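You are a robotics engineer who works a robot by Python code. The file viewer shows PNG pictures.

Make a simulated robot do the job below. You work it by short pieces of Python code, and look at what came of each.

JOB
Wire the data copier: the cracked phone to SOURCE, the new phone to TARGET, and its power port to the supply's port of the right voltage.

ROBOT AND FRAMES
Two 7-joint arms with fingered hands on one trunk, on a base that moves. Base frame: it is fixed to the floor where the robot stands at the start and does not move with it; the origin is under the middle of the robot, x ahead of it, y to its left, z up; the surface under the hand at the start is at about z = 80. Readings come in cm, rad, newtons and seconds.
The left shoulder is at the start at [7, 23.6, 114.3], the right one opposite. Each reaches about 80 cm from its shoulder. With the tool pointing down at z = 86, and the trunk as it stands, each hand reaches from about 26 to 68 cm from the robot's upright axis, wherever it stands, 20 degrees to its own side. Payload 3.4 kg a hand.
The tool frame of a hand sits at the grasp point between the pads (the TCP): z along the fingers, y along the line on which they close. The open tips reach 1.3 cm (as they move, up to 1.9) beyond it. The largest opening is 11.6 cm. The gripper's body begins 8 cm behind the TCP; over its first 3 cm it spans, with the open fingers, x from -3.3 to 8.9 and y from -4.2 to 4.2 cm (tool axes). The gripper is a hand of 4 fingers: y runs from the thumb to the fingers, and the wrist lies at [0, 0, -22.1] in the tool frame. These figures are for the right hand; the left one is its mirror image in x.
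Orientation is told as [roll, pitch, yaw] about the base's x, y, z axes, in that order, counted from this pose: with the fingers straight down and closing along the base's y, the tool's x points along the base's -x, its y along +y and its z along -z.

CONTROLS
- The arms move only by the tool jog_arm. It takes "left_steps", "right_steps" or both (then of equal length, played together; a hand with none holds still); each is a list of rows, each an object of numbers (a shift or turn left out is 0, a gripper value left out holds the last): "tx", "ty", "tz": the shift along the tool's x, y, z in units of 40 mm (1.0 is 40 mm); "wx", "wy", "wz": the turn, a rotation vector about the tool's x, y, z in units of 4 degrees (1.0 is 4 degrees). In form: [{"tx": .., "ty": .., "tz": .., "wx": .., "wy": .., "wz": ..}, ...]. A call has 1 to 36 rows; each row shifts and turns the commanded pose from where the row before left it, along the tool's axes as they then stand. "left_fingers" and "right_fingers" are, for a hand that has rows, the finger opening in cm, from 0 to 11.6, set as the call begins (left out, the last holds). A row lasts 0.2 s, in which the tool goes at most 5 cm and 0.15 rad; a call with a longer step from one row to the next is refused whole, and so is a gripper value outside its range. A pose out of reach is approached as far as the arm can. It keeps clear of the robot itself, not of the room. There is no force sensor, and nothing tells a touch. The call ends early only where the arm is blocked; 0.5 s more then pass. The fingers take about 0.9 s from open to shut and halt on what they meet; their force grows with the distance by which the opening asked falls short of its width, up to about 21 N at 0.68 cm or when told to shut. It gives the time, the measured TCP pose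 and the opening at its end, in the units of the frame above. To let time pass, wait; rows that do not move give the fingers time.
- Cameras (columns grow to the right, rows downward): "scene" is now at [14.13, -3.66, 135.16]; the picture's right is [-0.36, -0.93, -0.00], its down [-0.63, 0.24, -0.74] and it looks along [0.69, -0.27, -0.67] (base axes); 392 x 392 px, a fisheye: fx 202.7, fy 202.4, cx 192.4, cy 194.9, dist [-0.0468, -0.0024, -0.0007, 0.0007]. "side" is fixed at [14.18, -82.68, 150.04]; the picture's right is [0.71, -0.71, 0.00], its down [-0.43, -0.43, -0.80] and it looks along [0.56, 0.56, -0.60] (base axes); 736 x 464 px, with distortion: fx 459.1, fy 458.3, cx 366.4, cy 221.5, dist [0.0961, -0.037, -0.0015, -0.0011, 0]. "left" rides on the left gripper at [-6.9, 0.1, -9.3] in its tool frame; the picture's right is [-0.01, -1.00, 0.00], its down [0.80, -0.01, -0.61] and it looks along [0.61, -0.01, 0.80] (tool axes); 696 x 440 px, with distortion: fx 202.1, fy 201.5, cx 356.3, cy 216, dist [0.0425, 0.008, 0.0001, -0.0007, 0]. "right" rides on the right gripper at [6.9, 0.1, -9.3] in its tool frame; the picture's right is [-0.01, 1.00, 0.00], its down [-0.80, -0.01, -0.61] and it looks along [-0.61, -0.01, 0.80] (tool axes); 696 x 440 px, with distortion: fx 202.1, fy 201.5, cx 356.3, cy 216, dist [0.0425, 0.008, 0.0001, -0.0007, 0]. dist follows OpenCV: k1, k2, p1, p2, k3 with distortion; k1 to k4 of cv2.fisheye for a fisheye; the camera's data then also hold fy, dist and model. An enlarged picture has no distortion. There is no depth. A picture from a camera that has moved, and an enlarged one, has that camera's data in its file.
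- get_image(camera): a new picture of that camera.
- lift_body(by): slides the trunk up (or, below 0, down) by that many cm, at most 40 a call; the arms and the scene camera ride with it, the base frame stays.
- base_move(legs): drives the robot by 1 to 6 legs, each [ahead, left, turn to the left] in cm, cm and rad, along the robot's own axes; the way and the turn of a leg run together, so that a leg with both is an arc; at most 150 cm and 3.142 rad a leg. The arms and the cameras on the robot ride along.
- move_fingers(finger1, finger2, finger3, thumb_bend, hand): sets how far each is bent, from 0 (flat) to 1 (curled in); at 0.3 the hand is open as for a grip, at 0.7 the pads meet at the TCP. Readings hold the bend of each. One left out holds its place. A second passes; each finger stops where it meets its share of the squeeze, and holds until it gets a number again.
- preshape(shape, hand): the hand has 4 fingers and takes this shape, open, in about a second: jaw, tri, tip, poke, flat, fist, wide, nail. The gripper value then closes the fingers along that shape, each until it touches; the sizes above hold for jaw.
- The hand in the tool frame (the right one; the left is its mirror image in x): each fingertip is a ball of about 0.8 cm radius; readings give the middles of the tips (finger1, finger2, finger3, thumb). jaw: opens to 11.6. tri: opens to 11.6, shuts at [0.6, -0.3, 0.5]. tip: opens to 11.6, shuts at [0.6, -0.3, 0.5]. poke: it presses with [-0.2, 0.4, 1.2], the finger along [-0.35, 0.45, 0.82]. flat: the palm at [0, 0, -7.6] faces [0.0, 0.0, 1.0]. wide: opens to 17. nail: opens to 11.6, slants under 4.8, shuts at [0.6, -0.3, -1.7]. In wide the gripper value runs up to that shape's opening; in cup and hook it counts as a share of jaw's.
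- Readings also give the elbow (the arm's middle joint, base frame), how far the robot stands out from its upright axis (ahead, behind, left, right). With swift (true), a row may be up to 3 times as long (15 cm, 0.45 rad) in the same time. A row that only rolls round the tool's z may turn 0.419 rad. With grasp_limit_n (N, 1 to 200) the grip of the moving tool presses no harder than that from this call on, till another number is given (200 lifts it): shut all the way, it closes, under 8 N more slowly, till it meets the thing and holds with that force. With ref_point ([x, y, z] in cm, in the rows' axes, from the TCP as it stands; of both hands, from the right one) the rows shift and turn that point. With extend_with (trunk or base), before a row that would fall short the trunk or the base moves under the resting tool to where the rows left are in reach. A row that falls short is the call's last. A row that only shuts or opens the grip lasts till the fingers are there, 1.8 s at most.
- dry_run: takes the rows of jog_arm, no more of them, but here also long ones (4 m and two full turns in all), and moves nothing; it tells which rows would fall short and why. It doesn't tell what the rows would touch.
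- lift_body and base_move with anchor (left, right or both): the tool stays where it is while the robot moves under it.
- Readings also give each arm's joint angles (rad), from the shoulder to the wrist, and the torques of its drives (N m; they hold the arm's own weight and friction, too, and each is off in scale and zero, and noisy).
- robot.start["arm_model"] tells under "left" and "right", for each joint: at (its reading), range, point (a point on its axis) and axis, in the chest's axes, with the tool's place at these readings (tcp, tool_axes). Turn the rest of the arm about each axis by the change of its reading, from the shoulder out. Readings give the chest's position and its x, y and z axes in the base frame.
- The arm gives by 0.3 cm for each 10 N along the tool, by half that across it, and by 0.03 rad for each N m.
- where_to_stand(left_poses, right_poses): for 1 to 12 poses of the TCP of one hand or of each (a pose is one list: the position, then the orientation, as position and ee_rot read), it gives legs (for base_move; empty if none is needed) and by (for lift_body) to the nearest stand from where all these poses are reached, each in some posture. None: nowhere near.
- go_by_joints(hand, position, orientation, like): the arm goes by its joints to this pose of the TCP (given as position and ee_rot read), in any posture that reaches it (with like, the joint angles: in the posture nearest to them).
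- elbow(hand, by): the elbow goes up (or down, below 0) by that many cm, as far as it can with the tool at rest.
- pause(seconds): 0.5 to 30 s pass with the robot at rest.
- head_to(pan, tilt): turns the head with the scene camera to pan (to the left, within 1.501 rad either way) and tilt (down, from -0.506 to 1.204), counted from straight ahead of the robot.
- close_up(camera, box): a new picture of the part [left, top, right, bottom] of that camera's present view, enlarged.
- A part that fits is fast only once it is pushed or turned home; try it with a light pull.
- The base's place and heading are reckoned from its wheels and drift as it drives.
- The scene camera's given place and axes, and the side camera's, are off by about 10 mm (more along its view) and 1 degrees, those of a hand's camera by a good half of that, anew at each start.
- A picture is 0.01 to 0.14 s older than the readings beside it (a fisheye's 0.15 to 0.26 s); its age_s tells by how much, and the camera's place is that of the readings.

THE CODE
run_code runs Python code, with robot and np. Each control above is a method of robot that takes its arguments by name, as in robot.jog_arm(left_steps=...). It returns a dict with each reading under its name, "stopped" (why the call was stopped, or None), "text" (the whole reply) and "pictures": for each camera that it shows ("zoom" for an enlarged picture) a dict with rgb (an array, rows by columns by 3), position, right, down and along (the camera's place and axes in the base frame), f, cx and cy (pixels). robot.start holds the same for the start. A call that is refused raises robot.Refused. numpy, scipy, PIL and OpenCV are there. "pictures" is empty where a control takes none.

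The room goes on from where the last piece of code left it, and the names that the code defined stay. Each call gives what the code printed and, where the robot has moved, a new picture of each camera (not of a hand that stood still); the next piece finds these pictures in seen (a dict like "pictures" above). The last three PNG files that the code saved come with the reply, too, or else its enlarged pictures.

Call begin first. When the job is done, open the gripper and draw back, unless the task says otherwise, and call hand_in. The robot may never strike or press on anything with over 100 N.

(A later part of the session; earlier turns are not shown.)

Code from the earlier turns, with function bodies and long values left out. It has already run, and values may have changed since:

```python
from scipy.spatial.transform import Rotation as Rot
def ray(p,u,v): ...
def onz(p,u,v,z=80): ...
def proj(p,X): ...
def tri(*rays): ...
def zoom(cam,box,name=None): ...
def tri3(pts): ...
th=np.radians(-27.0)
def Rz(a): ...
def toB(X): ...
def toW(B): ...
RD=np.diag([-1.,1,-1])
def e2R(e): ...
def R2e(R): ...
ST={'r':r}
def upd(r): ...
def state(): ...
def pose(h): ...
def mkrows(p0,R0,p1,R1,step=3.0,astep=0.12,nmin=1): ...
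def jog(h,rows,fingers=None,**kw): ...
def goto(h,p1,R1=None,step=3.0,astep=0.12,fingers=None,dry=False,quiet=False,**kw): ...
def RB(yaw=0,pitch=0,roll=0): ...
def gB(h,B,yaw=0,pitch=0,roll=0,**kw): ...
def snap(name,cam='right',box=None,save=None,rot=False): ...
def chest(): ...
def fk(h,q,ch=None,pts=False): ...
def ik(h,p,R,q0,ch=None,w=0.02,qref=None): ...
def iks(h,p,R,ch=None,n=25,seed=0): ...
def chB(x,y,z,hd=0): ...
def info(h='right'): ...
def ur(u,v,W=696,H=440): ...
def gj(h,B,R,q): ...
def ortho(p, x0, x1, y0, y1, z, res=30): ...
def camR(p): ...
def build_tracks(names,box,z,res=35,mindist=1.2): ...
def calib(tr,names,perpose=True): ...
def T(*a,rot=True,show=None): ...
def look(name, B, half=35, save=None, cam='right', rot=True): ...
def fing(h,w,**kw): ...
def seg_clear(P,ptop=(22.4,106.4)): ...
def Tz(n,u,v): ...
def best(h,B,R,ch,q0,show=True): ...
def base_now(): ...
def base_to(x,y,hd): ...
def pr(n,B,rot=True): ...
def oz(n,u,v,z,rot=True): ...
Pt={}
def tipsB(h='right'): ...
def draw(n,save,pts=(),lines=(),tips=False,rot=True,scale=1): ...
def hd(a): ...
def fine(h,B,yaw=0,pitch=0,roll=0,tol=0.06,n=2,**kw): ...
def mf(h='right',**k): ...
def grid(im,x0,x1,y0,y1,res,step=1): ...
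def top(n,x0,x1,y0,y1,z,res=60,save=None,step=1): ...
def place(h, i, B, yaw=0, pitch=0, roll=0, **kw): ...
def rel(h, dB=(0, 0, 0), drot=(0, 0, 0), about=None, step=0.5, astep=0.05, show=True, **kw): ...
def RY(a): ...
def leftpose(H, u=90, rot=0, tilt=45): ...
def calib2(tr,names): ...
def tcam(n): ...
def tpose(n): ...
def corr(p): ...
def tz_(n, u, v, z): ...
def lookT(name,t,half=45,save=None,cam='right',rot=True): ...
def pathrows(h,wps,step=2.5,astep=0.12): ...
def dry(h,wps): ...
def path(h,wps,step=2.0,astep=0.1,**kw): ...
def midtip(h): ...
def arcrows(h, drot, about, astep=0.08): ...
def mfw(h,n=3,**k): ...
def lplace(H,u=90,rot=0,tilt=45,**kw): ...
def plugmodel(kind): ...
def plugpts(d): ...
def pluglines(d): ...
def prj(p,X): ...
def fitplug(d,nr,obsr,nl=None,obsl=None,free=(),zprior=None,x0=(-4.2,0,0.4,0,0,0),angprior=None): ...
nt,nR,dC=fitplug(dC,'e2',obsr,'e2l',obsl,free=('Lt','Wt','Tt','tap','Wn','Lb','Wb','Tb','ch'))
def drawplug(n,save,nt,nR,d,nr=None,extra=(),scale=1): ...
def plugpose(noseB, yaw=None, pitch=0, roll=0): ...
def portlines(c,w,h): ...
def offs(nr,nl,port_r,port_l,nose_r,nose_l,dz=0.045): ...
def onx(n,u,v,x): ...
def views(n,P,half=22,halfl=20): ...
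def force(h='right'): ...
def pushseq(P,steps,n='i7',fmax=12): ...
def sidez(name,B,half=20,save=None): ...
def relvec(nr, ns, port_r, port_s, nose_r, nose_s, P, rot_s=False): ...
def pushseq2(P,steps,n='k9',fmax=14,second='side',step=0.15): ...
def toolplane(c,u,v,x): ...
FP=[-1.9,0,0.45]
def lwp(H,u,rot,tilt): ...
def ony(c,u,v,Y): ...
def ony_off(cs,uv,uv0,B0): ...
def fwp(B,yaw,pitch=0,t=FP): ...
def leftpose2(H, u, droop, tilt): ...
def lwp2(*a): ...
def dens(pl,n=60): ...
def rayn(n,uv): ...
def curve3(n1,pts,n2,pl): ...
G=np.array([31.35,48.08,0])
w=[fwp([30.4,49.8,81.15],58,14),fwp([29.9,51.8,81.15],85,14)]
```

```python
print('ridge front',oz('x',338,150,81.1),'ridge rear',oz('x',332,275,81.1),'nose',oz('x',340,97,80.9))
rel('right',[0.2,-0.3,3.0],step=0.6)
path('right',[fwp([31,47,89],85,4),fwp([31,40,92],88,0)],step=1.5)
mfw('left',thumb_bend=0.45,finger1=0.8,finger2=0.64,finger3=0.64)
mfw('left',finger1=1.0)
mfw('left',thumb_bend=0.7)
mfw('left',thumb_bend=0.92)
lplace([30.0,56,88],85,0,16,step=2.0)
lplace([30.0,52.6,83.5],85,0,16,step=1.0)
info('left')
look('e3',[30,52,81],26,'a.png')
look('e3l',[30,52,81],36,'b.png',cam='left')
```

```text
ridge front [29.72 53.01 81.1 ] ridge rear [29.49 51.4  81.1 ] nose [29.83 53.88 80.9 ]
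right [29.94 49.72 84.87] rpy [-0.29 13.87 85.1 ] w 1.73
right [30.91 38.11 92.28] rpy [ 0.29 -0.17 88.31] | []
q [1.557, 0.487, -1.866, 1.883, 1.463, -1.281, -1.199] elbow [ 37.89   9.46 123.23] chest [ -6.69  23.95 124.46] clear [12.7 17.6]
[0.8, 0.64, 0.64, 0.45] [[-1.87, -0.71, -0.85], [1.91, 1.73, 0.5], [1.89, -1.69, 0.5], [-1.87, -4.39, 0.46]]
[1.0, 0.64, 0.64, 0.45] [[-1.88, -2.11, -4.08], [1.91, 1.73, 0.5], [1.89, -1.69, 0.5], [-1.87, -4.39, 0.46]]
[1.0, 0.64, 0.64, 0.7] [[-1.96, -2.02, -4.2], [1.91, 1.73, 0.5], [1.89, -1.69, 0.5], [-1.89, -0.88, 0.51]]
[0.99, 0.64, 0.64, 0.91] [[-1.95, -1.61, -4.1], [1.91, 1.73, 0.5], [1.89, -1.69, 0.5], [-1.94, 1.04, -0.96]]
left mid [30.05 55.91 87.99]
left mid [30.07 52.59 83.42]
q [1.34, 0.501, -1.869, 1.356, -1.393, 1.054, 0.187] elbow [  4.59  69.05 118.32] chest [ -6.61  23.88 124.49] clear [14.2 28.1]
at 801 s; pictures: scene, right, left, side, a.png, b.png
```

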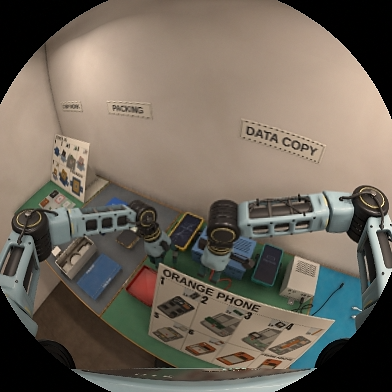

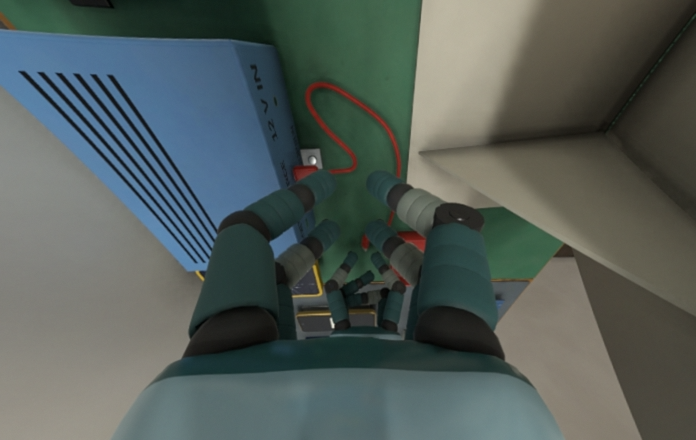

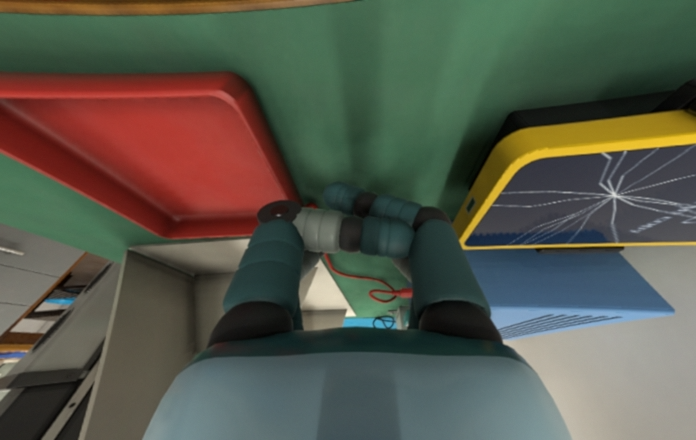

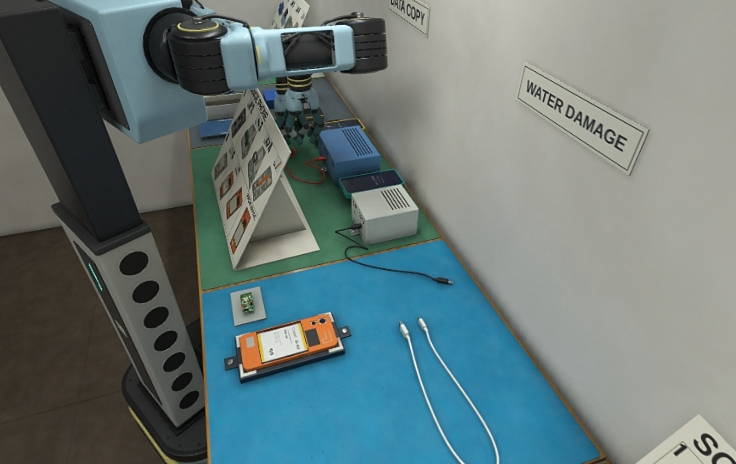

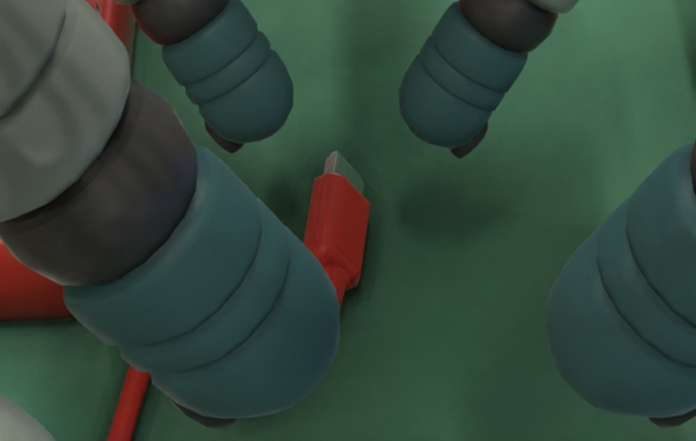

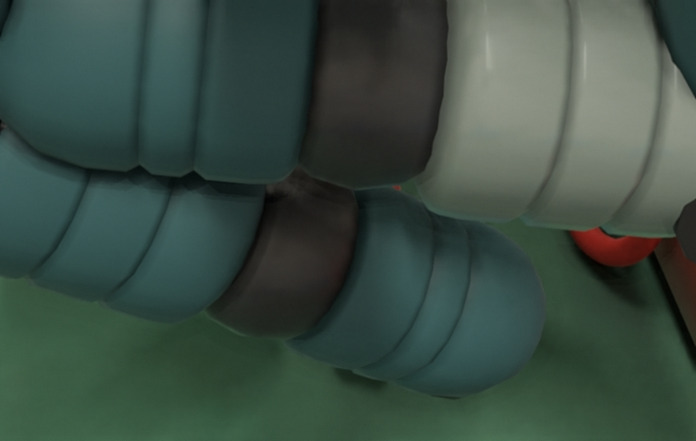

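```python
path('right',[fwp([30.2,40,91.5],88,0)],step=1.0)
lplace([29.97,52.7,82.0],82,0,16,step=0.5)
look('e3',[30,52,81],22,'a.png')
p,R=leftpose([29.97,52.7,80.95],82,0,16);goto('left',p,R,step=0.3)
print(tipsB('left'))
look('e4',[30,52,81],22,'b.png')
top('e4',27,33,49,55.5,80.95,res=100,save='c.png')
```

```text
right [30.11 37.93 92.01] rpy [-0.    0.17 88.13] | []
q [1.55, 0.469, -1.873, 1.892, 1.449, -1.285, -1.168] elbow [ 37.95  10.03 123.2 ] chest [ -6.64  23.89 124.49] clear [11.8 17.5]
left mid [29.97 52.72 81.89]
left at B [30.31 54.63 80.95] err [ 0.06 -0.04  0.09] ang err 0.13 deg w 2.85
[[32.33 57.37 84.35]
 [28.33 52.91 81.  ]
 [31.71 52.45 80.98]
 [29.58 56.88 81.34]]
at 803 s; pictures: scene, right, left, side, a.png, b.png, c.png
```

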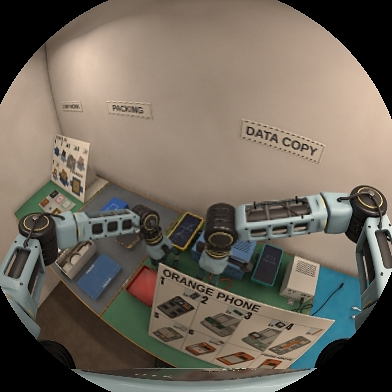

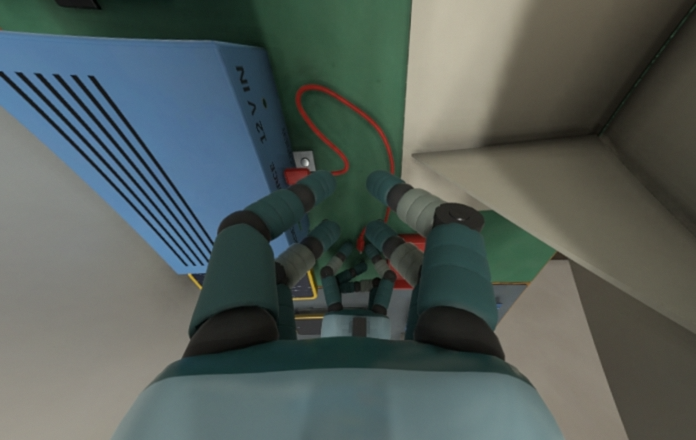

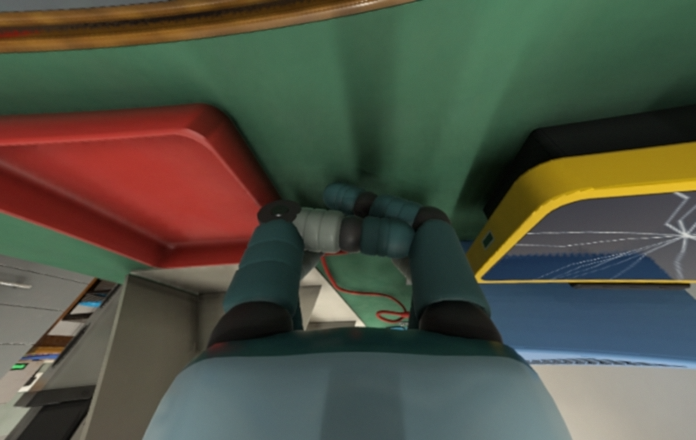

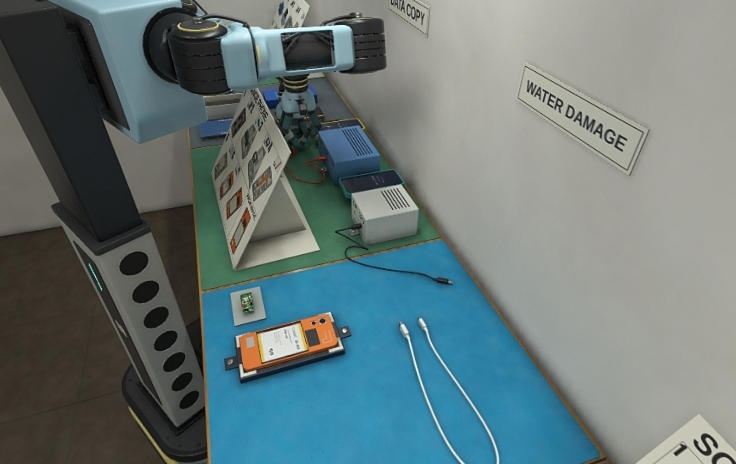

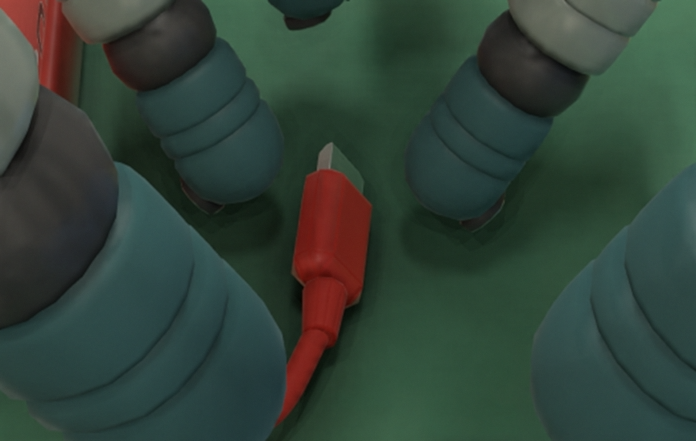

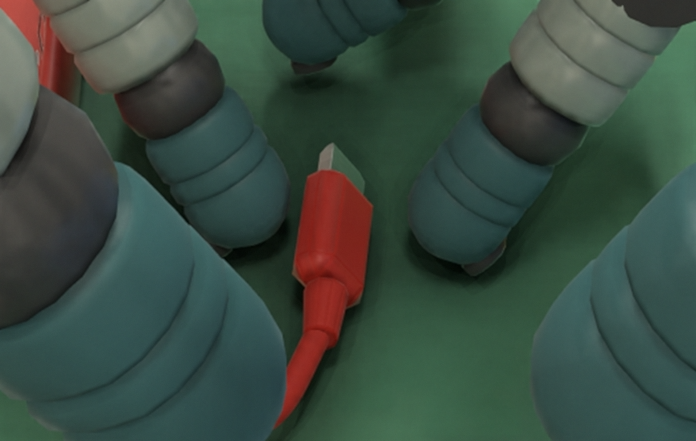

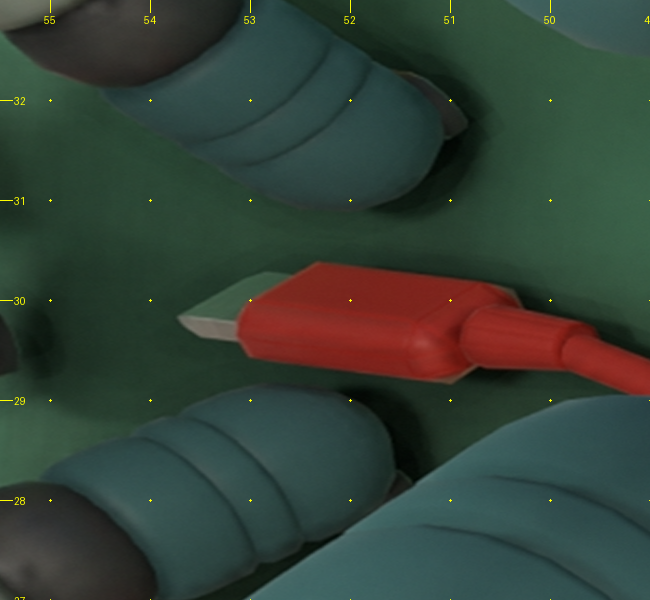

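```python
rel('left',[-0.05,0.27,-0.08],step=0.15)
mfw('left',finger2=0.66,finger3=0.66)
mfw('left',finger2=0.76,finger3=0.76)
print(tipsB('left'))
look('e4',[30,52,81],20,'a.png')
rel('left',[0,0,1.5],step=0.3)
print(ST['r']['left_fingertips'])
look('e5',[30,52,82.3],20,'b.png')
top('e5',27,33,49,55.5,82.3,res=100,save='c.png')
```

```text
left [30.31 54.81 80.82] rpy [-0.   16.04 81.89] w 2.85
[0.99, 0.66, 0.67, 0.91] [[-1.95, -1.61, -4.1], [1.84, 1.4, 0.4], [1.91, -1.18, 0.4], [-1.94, 1.04, -0.96]]
[0.99, 0.69, 0.7, 0.91] [[-1.95, -1.61, -4.1], [1.95, 1.02, 0.46], [1.93, -0.87, 0.39], [-1.94, 1.04, -0.96]]
[[32.38 57.66 84.28]
 [29.07 53.07 80.98]
 [30.95 52.84 81.04]
 [29.63 57.16 81.27]]
left [30.33 54.79 82.29] rpy [ 0.11 15.99 82.18] w 2.85
[[-1.95, -1.61, -4.1], [1.95, 1.02, 0.46], [1.93, -0.87, 0.39], [-1.94, 1.04, -0.96]]
at 811 s; pictures: scene, left, side, a.png, b.png, c.png
```

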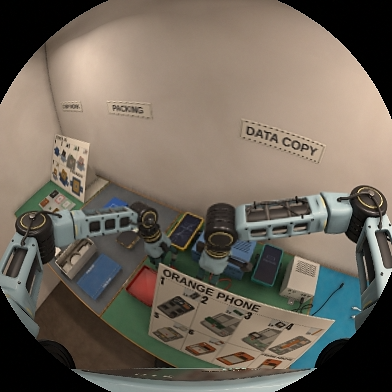

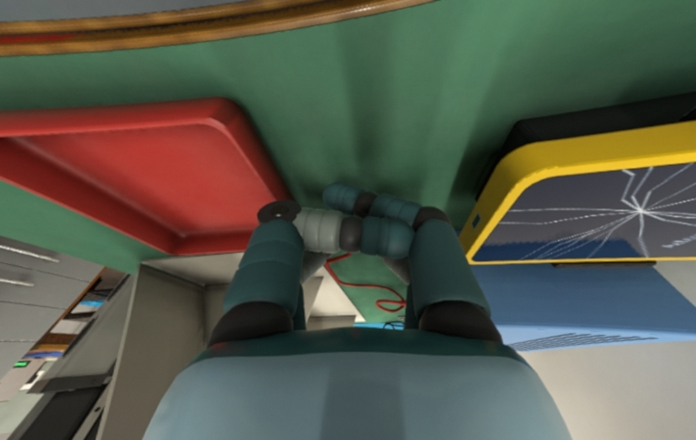

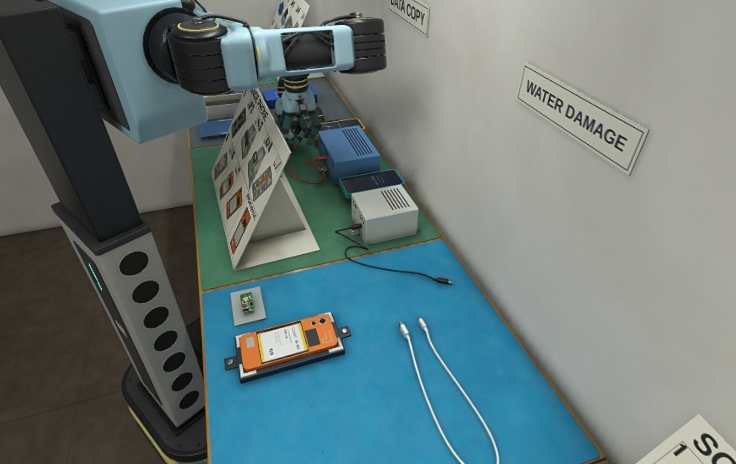

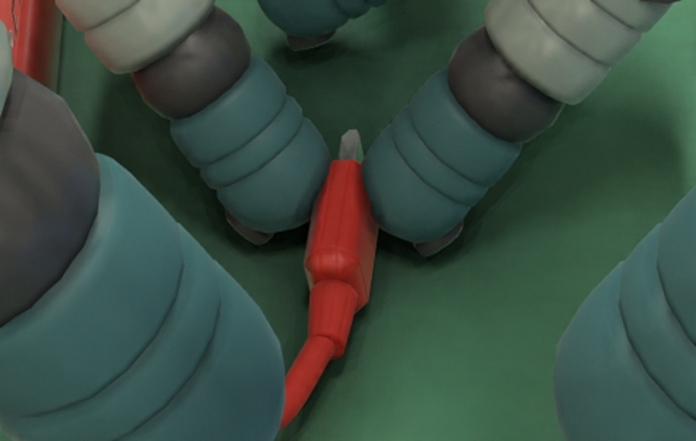

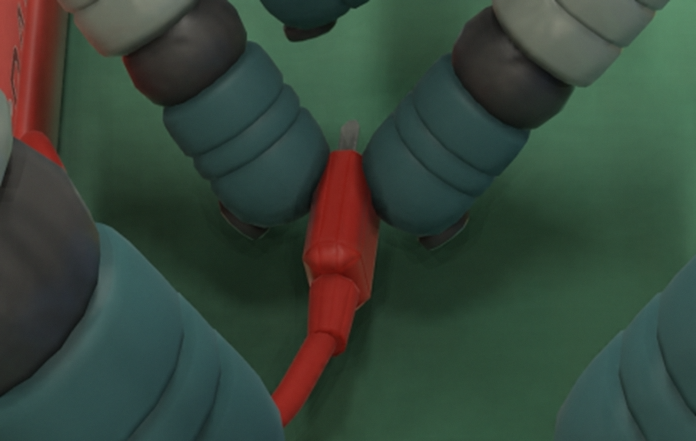

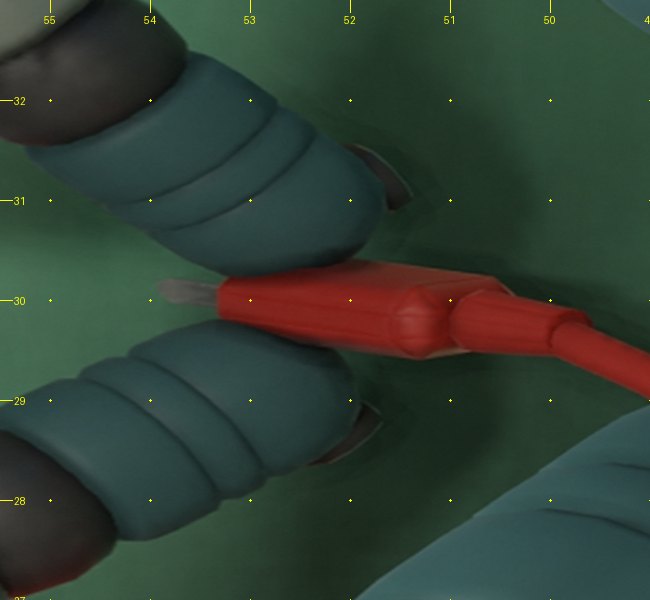

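```python
p,R=leftpose([30.6,53.8,91],82,0,16);goto('left',p,R,step=1.0)
mf('left',thumb_bend=0.5)
jog('left',arcrows('left',-90*hd(82),np.array([1.9,0,0.45]),0.11))
mf('left',finger1=0.5)
M=midtip('left');print(M,ST['r']['left_fingertips']);info('left')
u=82; ax=M+0.42*hd(u-90)
Gr=ax-1.27*hd(u);print(Gr)
fing('right',2.0)
path('right',[fwp(Gr-3.5*hd(u),u,0)],step=1.5)
look('f1',ax-0.5*hd(u),26,'a.png')
look('f1l',ax-1.2*hd(u),40,'b.png',cam='left')
print(midtip('right'))
```

```text
left at B [30.83 55.82 90.97] err [0.   0.1  0.06] ang err 0.18 deg w 2.85
[1.0, 0.69, 0.7, 0.51] [[-1.98, -2.18, -4.25], [1.95, 1.02, 0.46], [1.93, -0.87, 0.39], [-1.82, -3.53, 0.45]]
[0.83, 0.69, 0.7, 0.51] [[-1.94, -0.72, -1.84], [1.95, 1.02, 0.46], [1.93, -0.87, 0.39], [-1.84, -3.7, 0.49]]
[30.34 53.94 90.87] [[-1.94, -0.72, -1.84], [1.95, 1.02, 0.46], [1.93, -0.87, 0.39], [-1.84, -3.7, 0.49]]
q [0.705, 0.958, -1.587, 1.63, -2.253, -0.653, 0.037] elbow [-11.81  71.79 110.57] chest [ -6.82  23.99 124.45] clear [24.5 35.9]
[30.58 52.63 90.87]
tip w 2.07 bend [0.63, 0.64, 0.63, 0.63] tips [[1.89, 1.78, 0.51], [-1.87, 1.85, 0.41], [-1.86, -1.74, 0.52], [1.94, -1.78, 0.5]]
right [29.78 47.26 91.37] rpy [-0.11 -0.06 82.18] | []
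q [1.484, 0.15, -1.815, 1.491, 1.497, -1.307, -1.143] elbow [ 35.45  18.27 121.57] chest [ -6.71  24.2  124.75] clear [11.5 16.8]
[29.98 49.12 90.91]
at 822 s; pictures: scene, right, left, side, a.png, b.png
```

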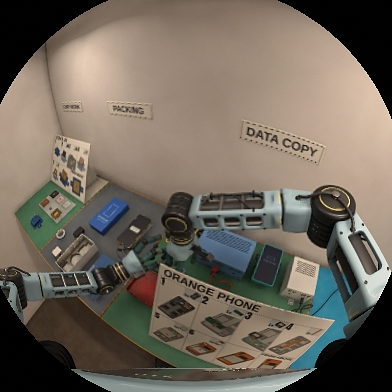

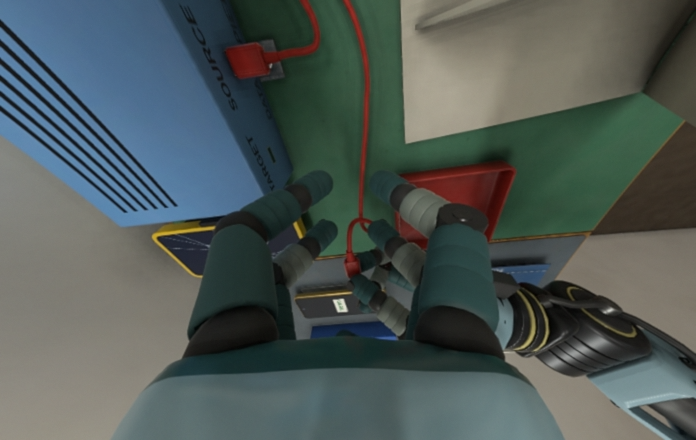

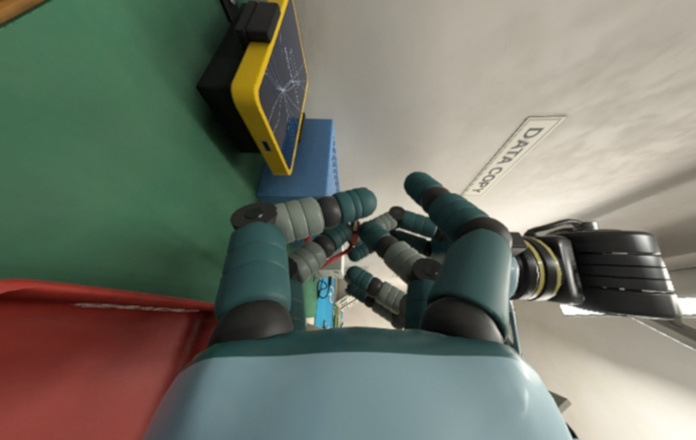

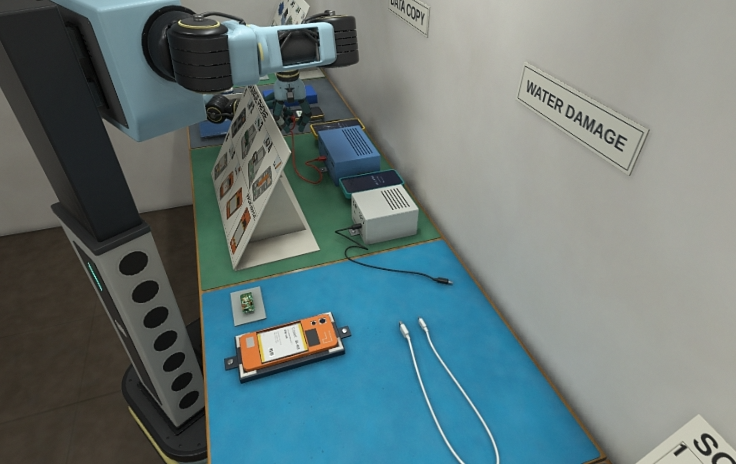

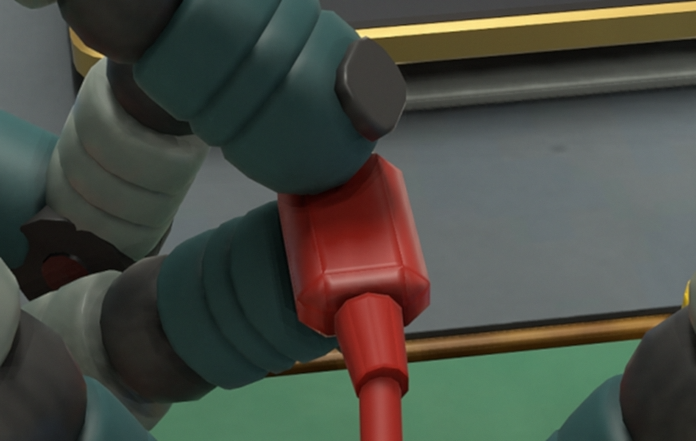

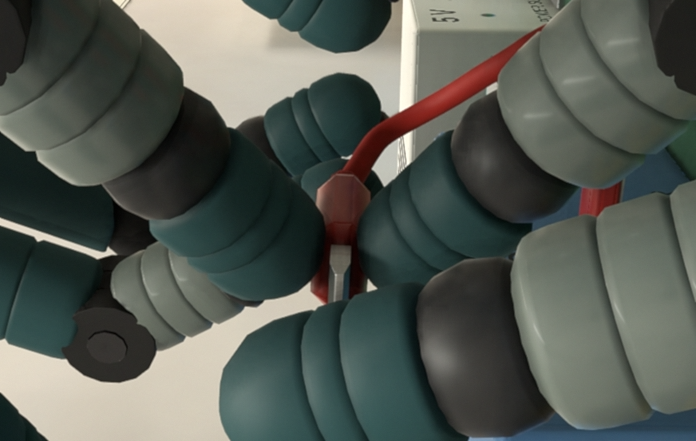

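```python
zt=M[2]+0.36
a=oz('f1',324,272,zt);b=oz('f1',403,265,zt);c_=oz('f1',381,170,zt);d_=oz('f1',311,205,zt)
print(a,b,c_,d_,'heading',np.degrees(np.arctan2(*(c_-b)[[1,0]])),np.degrees(np.arctan2(*(d_-a)[[1,0]])),np.degrees(np.arctan2(*(b-a)[[1,0]]))+90,'w',np.linalg.norm(b-a))
u=93
Gr=(a+b)/2+0.25*hd(u);Gr[2]=M[2];print(Gr)
mf('right',finger1=0.6,thumb_bend=0.6,finger2=0.635,finger3=0.635)
place('right',FP,Gr-1.8*hd(u),u,0,n=0,step=0.6)
place('right',FP,Gr,u,0,n=1,step=0.4)
print(tipsB('right'))
lookT('f2',[-2.3,0,0.4],28,'a.png')
look('f2l',Gr,36,'b.png',cam='left')
```

```text
[30.28 52.2  91.23] [31.01 52.19 91.23] [31.05 53.61 91.23] [30.3  53.18 91.23] heading 88.37665183079059 88.61146411772279 89.1438651209329 w 0.729926251521995
[30.63 52.44 90.87]
[0.6, 0.63, 0.63, 0.6] [[1.87, 2.13, 0.49], [-1.87, 1.85, 0.41], [-1.86, -1.74, 0.52], [2.0, -2.2, 0.52]]
right at [30.9  48.75 91.32] err [ 0.07  0.   -0.  ] ang [ 0.18 -0.11 -0.34] None
right at [30.64 50.47 91.25] err [-0.1  -0.07 -0.07] ang [ 0.01 -0.23  0.12] None
[[28.61 48.49 90.75]
 [28.69 52.24 90.83]
 [32.27 52.42 90.74]
 [32.94 48.59 90.74]]
at 826 s; pictures: scene, right, side, a.png, b.png
```

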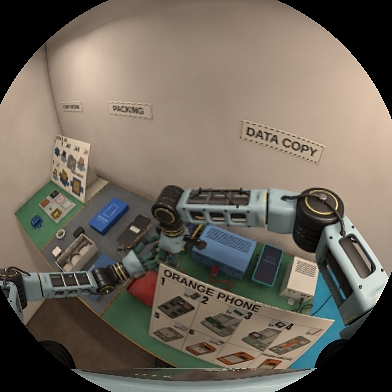

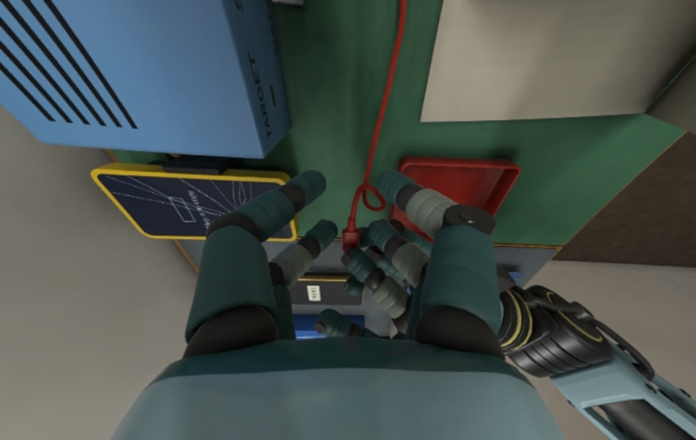

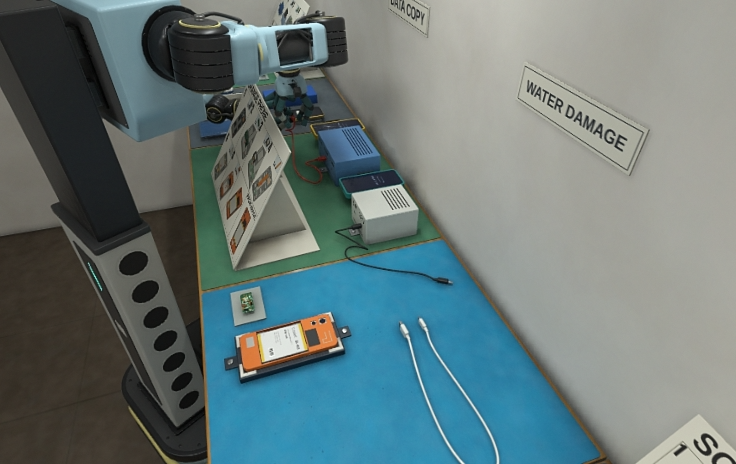

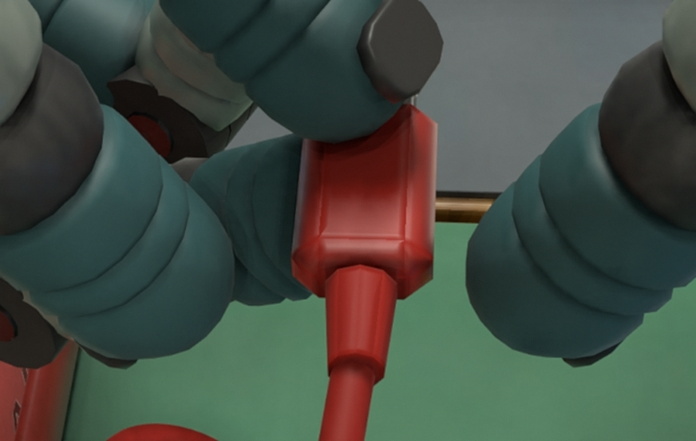

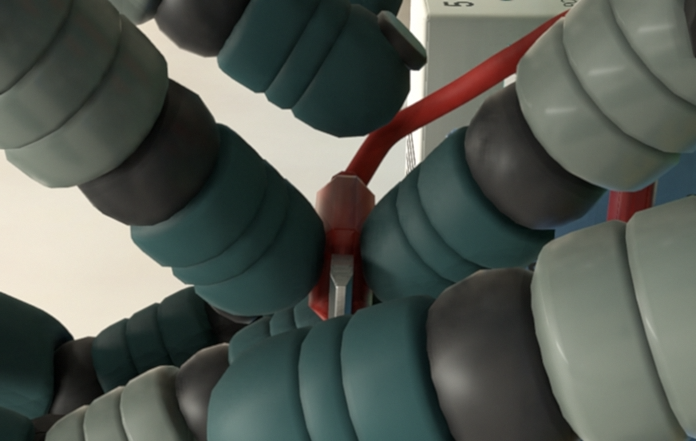

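```python
rel('right',[0.1,0.3,0.0],[0,0,-4],about=FP,step=0.15)
print(tipsB('right'))
lookT('f2',[-2.3,0,0.4],28,'a.png')
look('f2l',Gr,36,'b.png',cam='left')
```

```text
right [30.77 50.64 91.26] rpy [ 0.   -0.06 88.82] w 2.98
[[28.61 48.82 90.77]
 [28.96 52.55 90.85]
 [32.55 52.46 90.74]
 [32.93 48.6  90.74]]
at 827 s; pictures: scene, right, side, a.png, b.png
```

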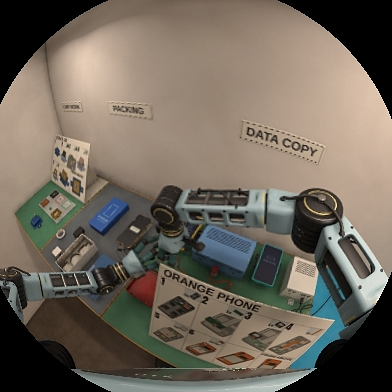

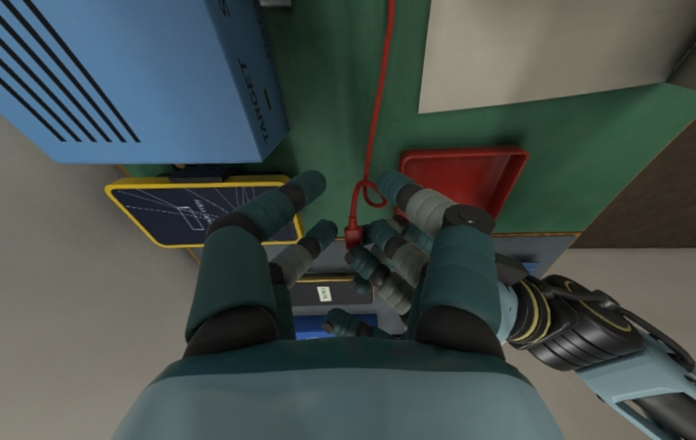

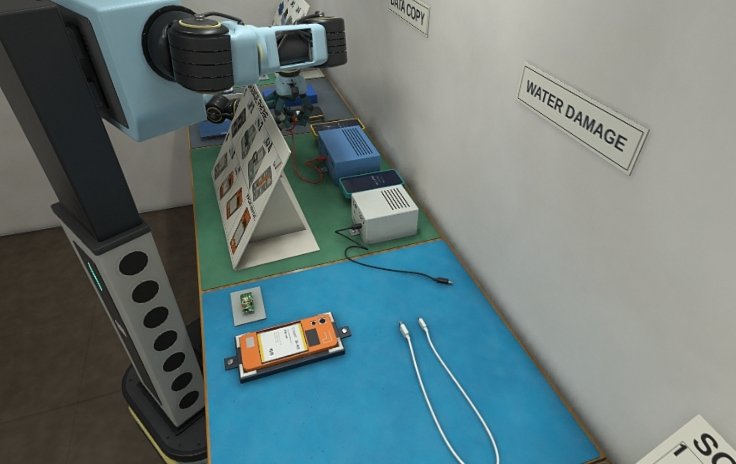

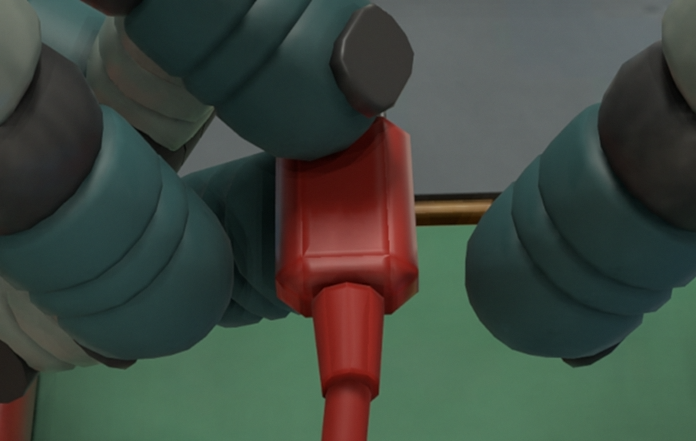

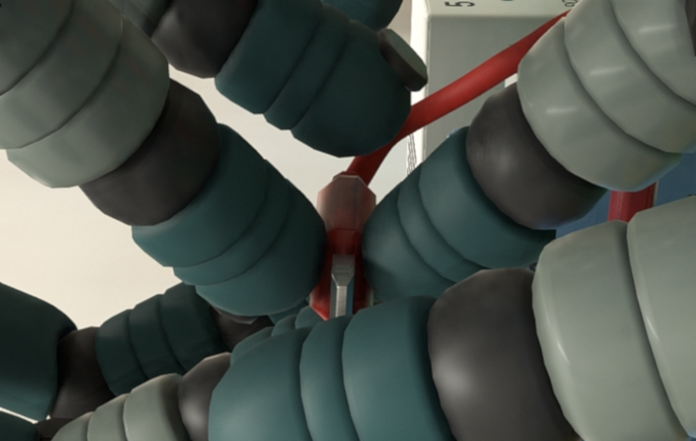

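```python
rel('right',[0.0,0.13,0.0],step=0.13)
fing('right',0,grasp_limit_n=9)
lookT('f2',[-2.3,0,0.4],28,'a.png')
look('f2l',Gr,36,'b.png',cam='left')
```

```text
right [30.64 50.74 91.27] rpy [ 0.11 -0.17 88.82] w 2.98
tip w 0.25 bend [0.71, 0.67, 0.68, 0.72] tips [[1.89, 0.68, 0.44], [-1.9, 1.22, 0.46], [-1.91, -1.09, 0.4], [1.93, -0.51, 0.44]]
at 829 s; pictures: scene, right, side, a.png, b.png
```

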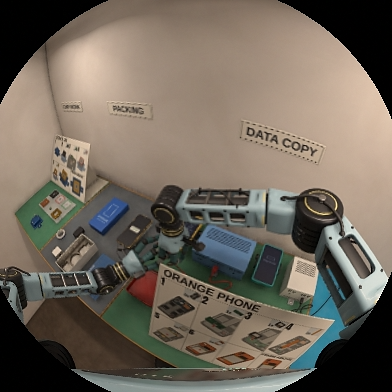

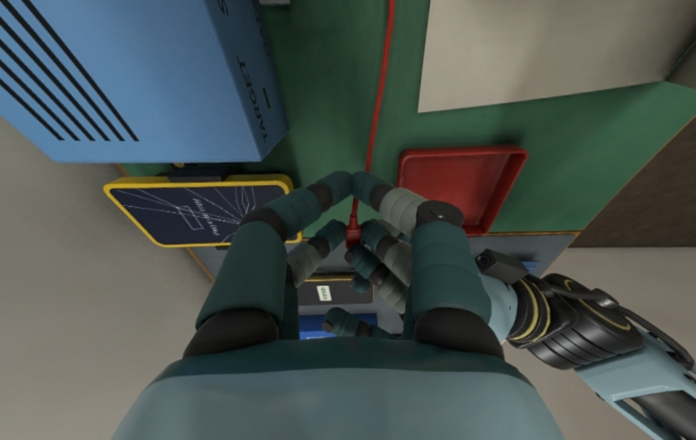

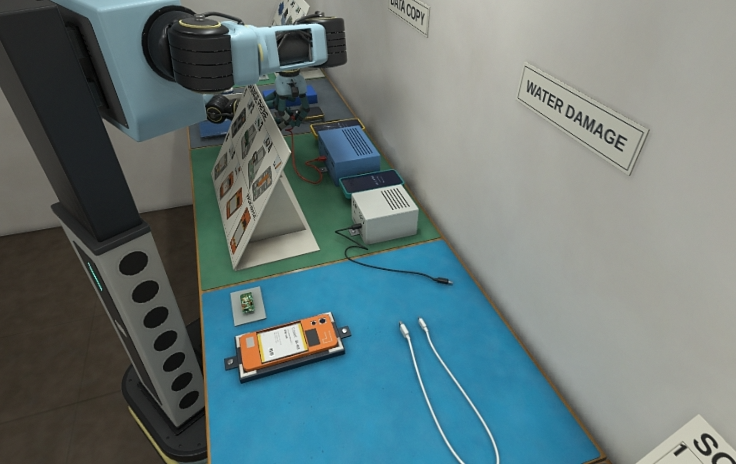

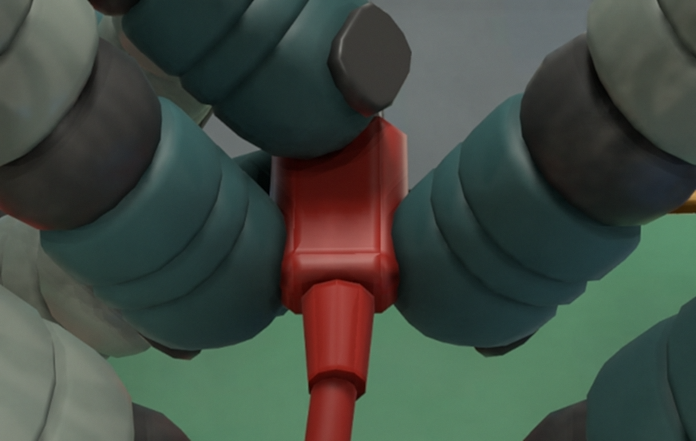

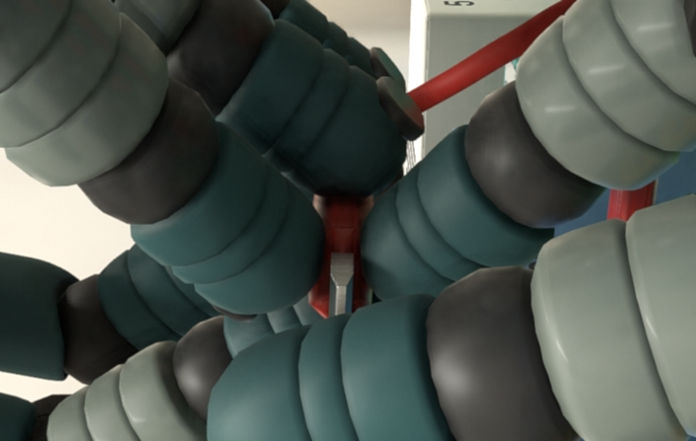

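```python
mf('left',finger2=0.6,finger3=0.6,finger1=0.45)
rel('left',[-0.5,5.0,1.0],step=1.0)
mf('left',finger2=0.45,finger3=0.45,finger1=0.42,thumb_bend=0.42)
print(ST['r']['right_fingertips'])
lookT('fr',[-2.8,0,0.4],22,'a.png')
p,R=pose('right');nb=toB(p+R@np.array([-3.4,0,0.45]))
look('fl',nb,18,'b.png',cam='left')
```

```text
[0.56, 0.6, 0.6, 0.51] [[-1.95, 3.0, -0.05], [1.92, 2.28, 0.49], [1.91, -2.22, 0.45], [-1.84, -3.7, 0.49]]
left [30.42 60.79 91.94] rpy [-90.07   0.23  65.73] w 6.62
[0.42, 0.45, 0.46, 0.41] [[-1.95, 4.81, 0.46], [1.87, 4.41, 0.51], [1.91, -4.26, 0.45], [-1.9, -4.93, 0.52]]
[[1.89, 0.68, 0.44], [-1.9, 1.22, 0.46], [-1.91, -1.09, 0.4], [1.93, -0.51, 0.44]]
at 834 s; pictures: scene, left, side, a.png, b.png
```

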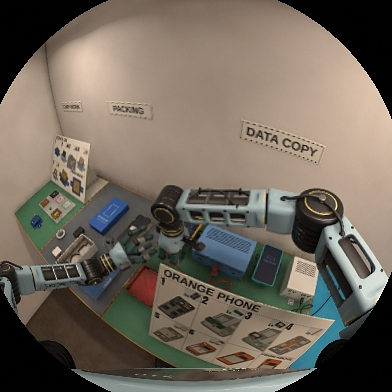

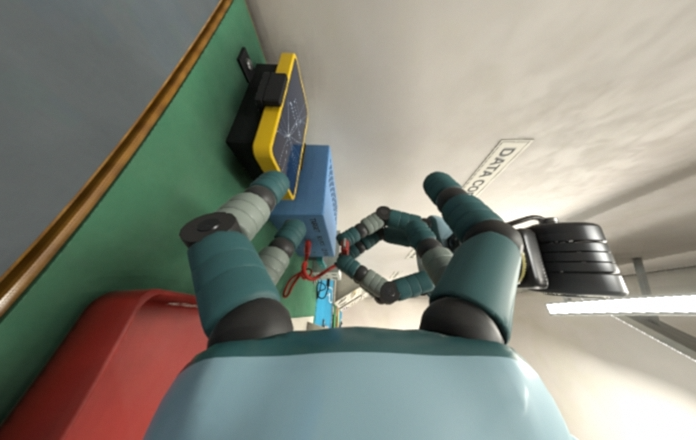

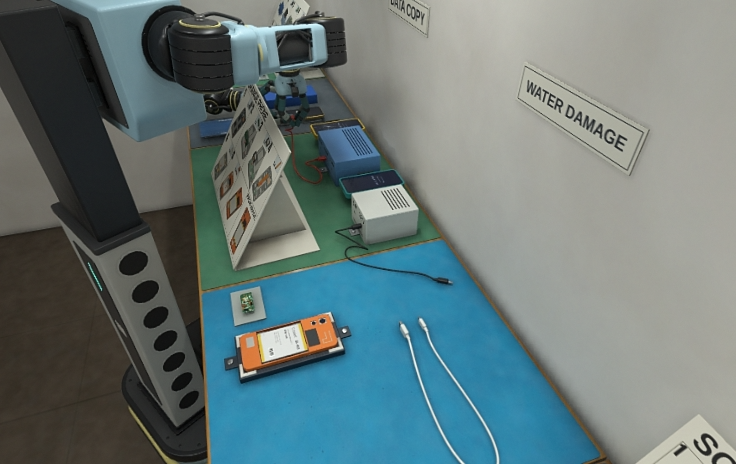

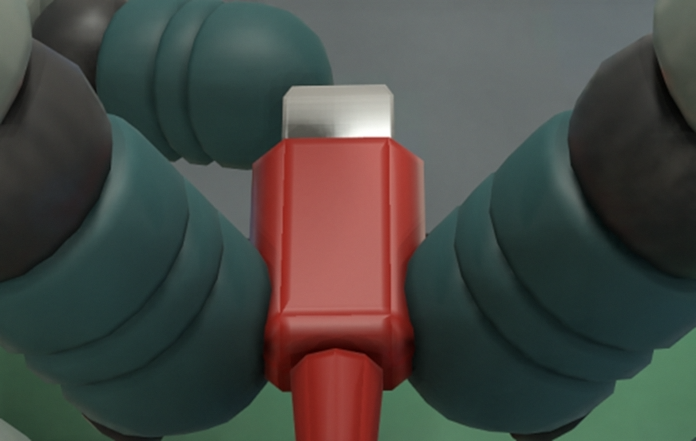

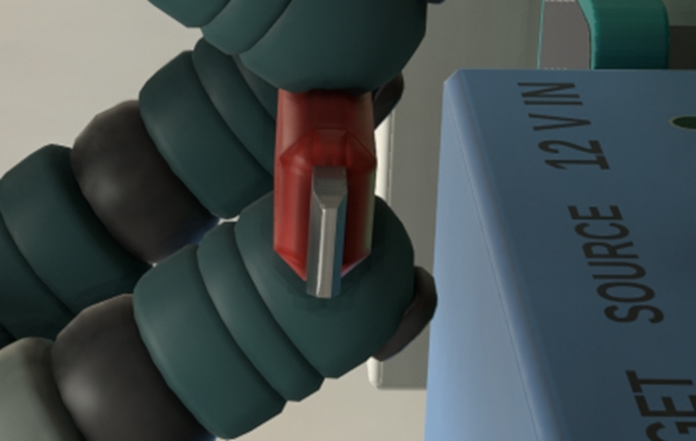

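```python
obsr={'noseTL':(289,86),'noseTR':(386,85),'bfTL':(290,150),'bfTR':(385,148),'brTL':(287,313),'brTR':(387,315)}
obsl={'noseTL':(324,209),'noseBL':(336,209),'noseTR':(318,297),'noseBR':(330,297),'tapTL':(312,196),'tapBL':(347,196),'tapBR':(341,285),'rootTL':(313,168),'rootBL':(346,168)}
nt,nR,dd=fitplug(dC,'fr',obsr,'fl',obsl,free=('Wn','tap','ch'),x0=(-4.2,0,0.4,0,0,0))
drawplug('fr','a.png',nt,nR,dd)
P=Pt['yel']
p1,R1=plugpose(P+[-1.0,0,0])
print(toB(p1),np.degrees(Rot.from_matrix(Rz(th).T@R1@RD).as_euler('xyz')))
lw=[lwp([28,68,91],80,-90,20)]
dry('left',lw)
rw=[([31.0,52.5,90.5],RB(60)),([31.3,55,89],RB(25)),(toB(p1)+[0,0,3],R1),(toB(p1),R1),(toB(p1)+[2.5,0,0],R1)]
dry('right',rw)
q=np.array(ST['r']['right_joint angles'])
for w in rw:
    q,e=ik('right',toW(w[0]),w[1],q);print(q,round(e,2),seg_clear(fk('right',q,pts=True)[2]))
```

```text
nose in tool [-3.87 -0.    0.2 ] +- [0.07 0.   0.06] rpy [-0.83 -1.09 -1.38] +- [0.33 0.31 0.15] off [ 0.09 -0.25 -0.14] {'Wn': np.float64(0.716), 'tap': np.float64(0.196), 'ch': np.float64(0.298)} rms 1.90
[31.95 55.61 84.14] [0.85 1.07 1.7 ]
every row is in reach
every row is in reach
[ 1.42 -0.03 -1.78  1.16  1.51 -1.32 -0.91] 0.0 [12.7 15.7]
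[ 1.37 -0.16 -1.77  0.93  1.51 -1.32 -0.39] 0.0 [12.3 14.4]
[ 1.32 -0.2  -1.77  0.8   1.51 -1.28 -0.06] 0.0 [12.  13.2]
[ 1.26 -0.25 -1.79  0.69  1.5  -1.23 -0.12] 0.0 [10.2 11.3]
[ 1.24 -0.31 -1.77  0.51  1.52 -1.24 -0.25] 0.0 [10.2 10.7]
at 834 s; pictures: scene, side, a.png
```

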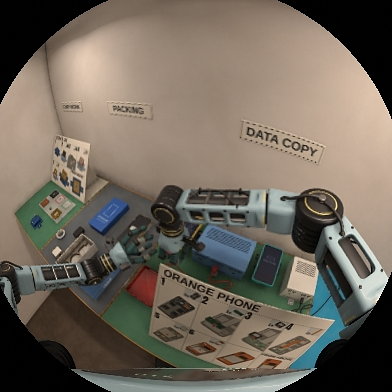

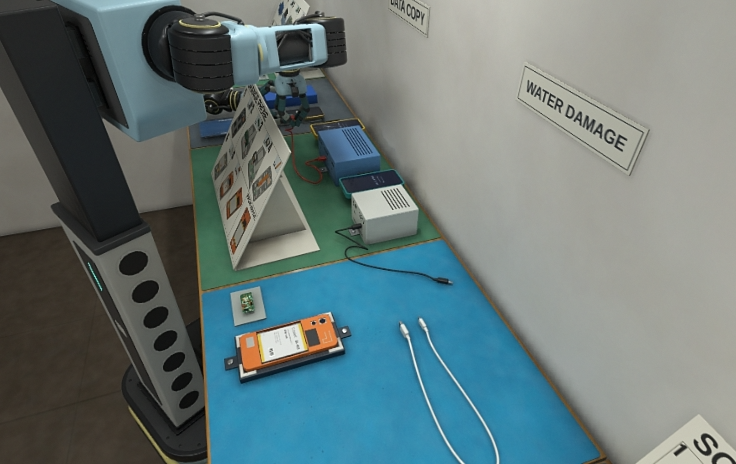

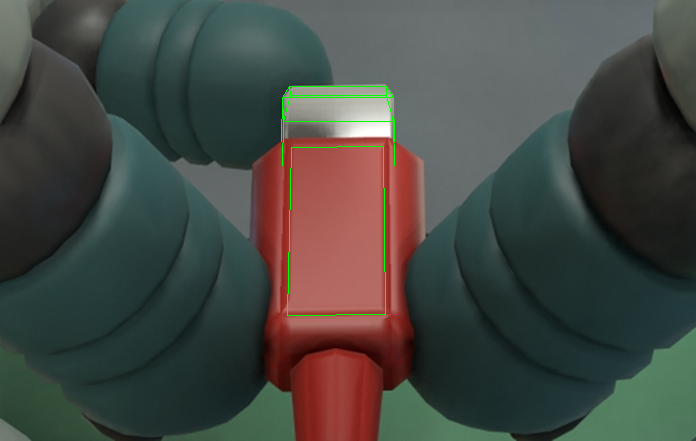

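```python
nt=np.array([-4.15,0.0,0.42])
path('left',[lwp([32.5,68.5,91.5],72,-90,20)],step=2.0)
mf('left',finger2=0.34,finger3=0.34,finger1=0.34,thumb_bend=0.34)
p1,R1=plugpose(P+[-1.0,0,0])
path('right',[([31.0,52.5,90.5],RB(60)),([31.3,55,89],RB(25)),(toB(p1)+[0,0,3],R1),(toB(p1)+[0,0,0.8],R1)],step=1.5,astep=0.1)
goto('right',p1,R1,step=0.4)
print(ST['r']['right_fingertips'])
look('k',P+[-0.7,0,0],18,'a.png'); look('kl',P+[-0.7,0,0],10,'b.png',cam='left')
```

```text
left [33.07 70.21 91.47] rpy [-90.07  -0.34  51.92] | []
q [1.045, 0.698, -1.944, 0.735, -2.564, -1.283, 0.747] elbow [ -3.07  70.54 112.29] chest [ -6.78  24.06 124.56] clear [31.4 31.6]
[0.34, 0.35, 0.34, 0.34] [[-1.97, 5.96, 0.5], [1.9, 5.85, 0.47], [1.9, -5.93, 0.47], [-1.94, -6.02, 0.55]]
right [31.52 55.49 85.15] rpy [0.74 1.09 1.85] | []
q [1.274, -0.237, -1.777, 0.749, 1.485, -1.257, -0.079] elbow [ 27.43  26.42 116.66] chest [ -6.69  24.12 124.72] clear [10.5 11.9]
right at B [31.65 55.7  84.42] err [0.03 0.11 0.05] ang err 0.19 deg w 0.29
[[1.89, 0.68, 0.44], [-1.9, 1.22, 0.46], [-1.91, -1.09, 0.4], [1.96, -0.65, 0.41]]
at 843 s; pictures: scene, right, left, side, a.png, b.png
```

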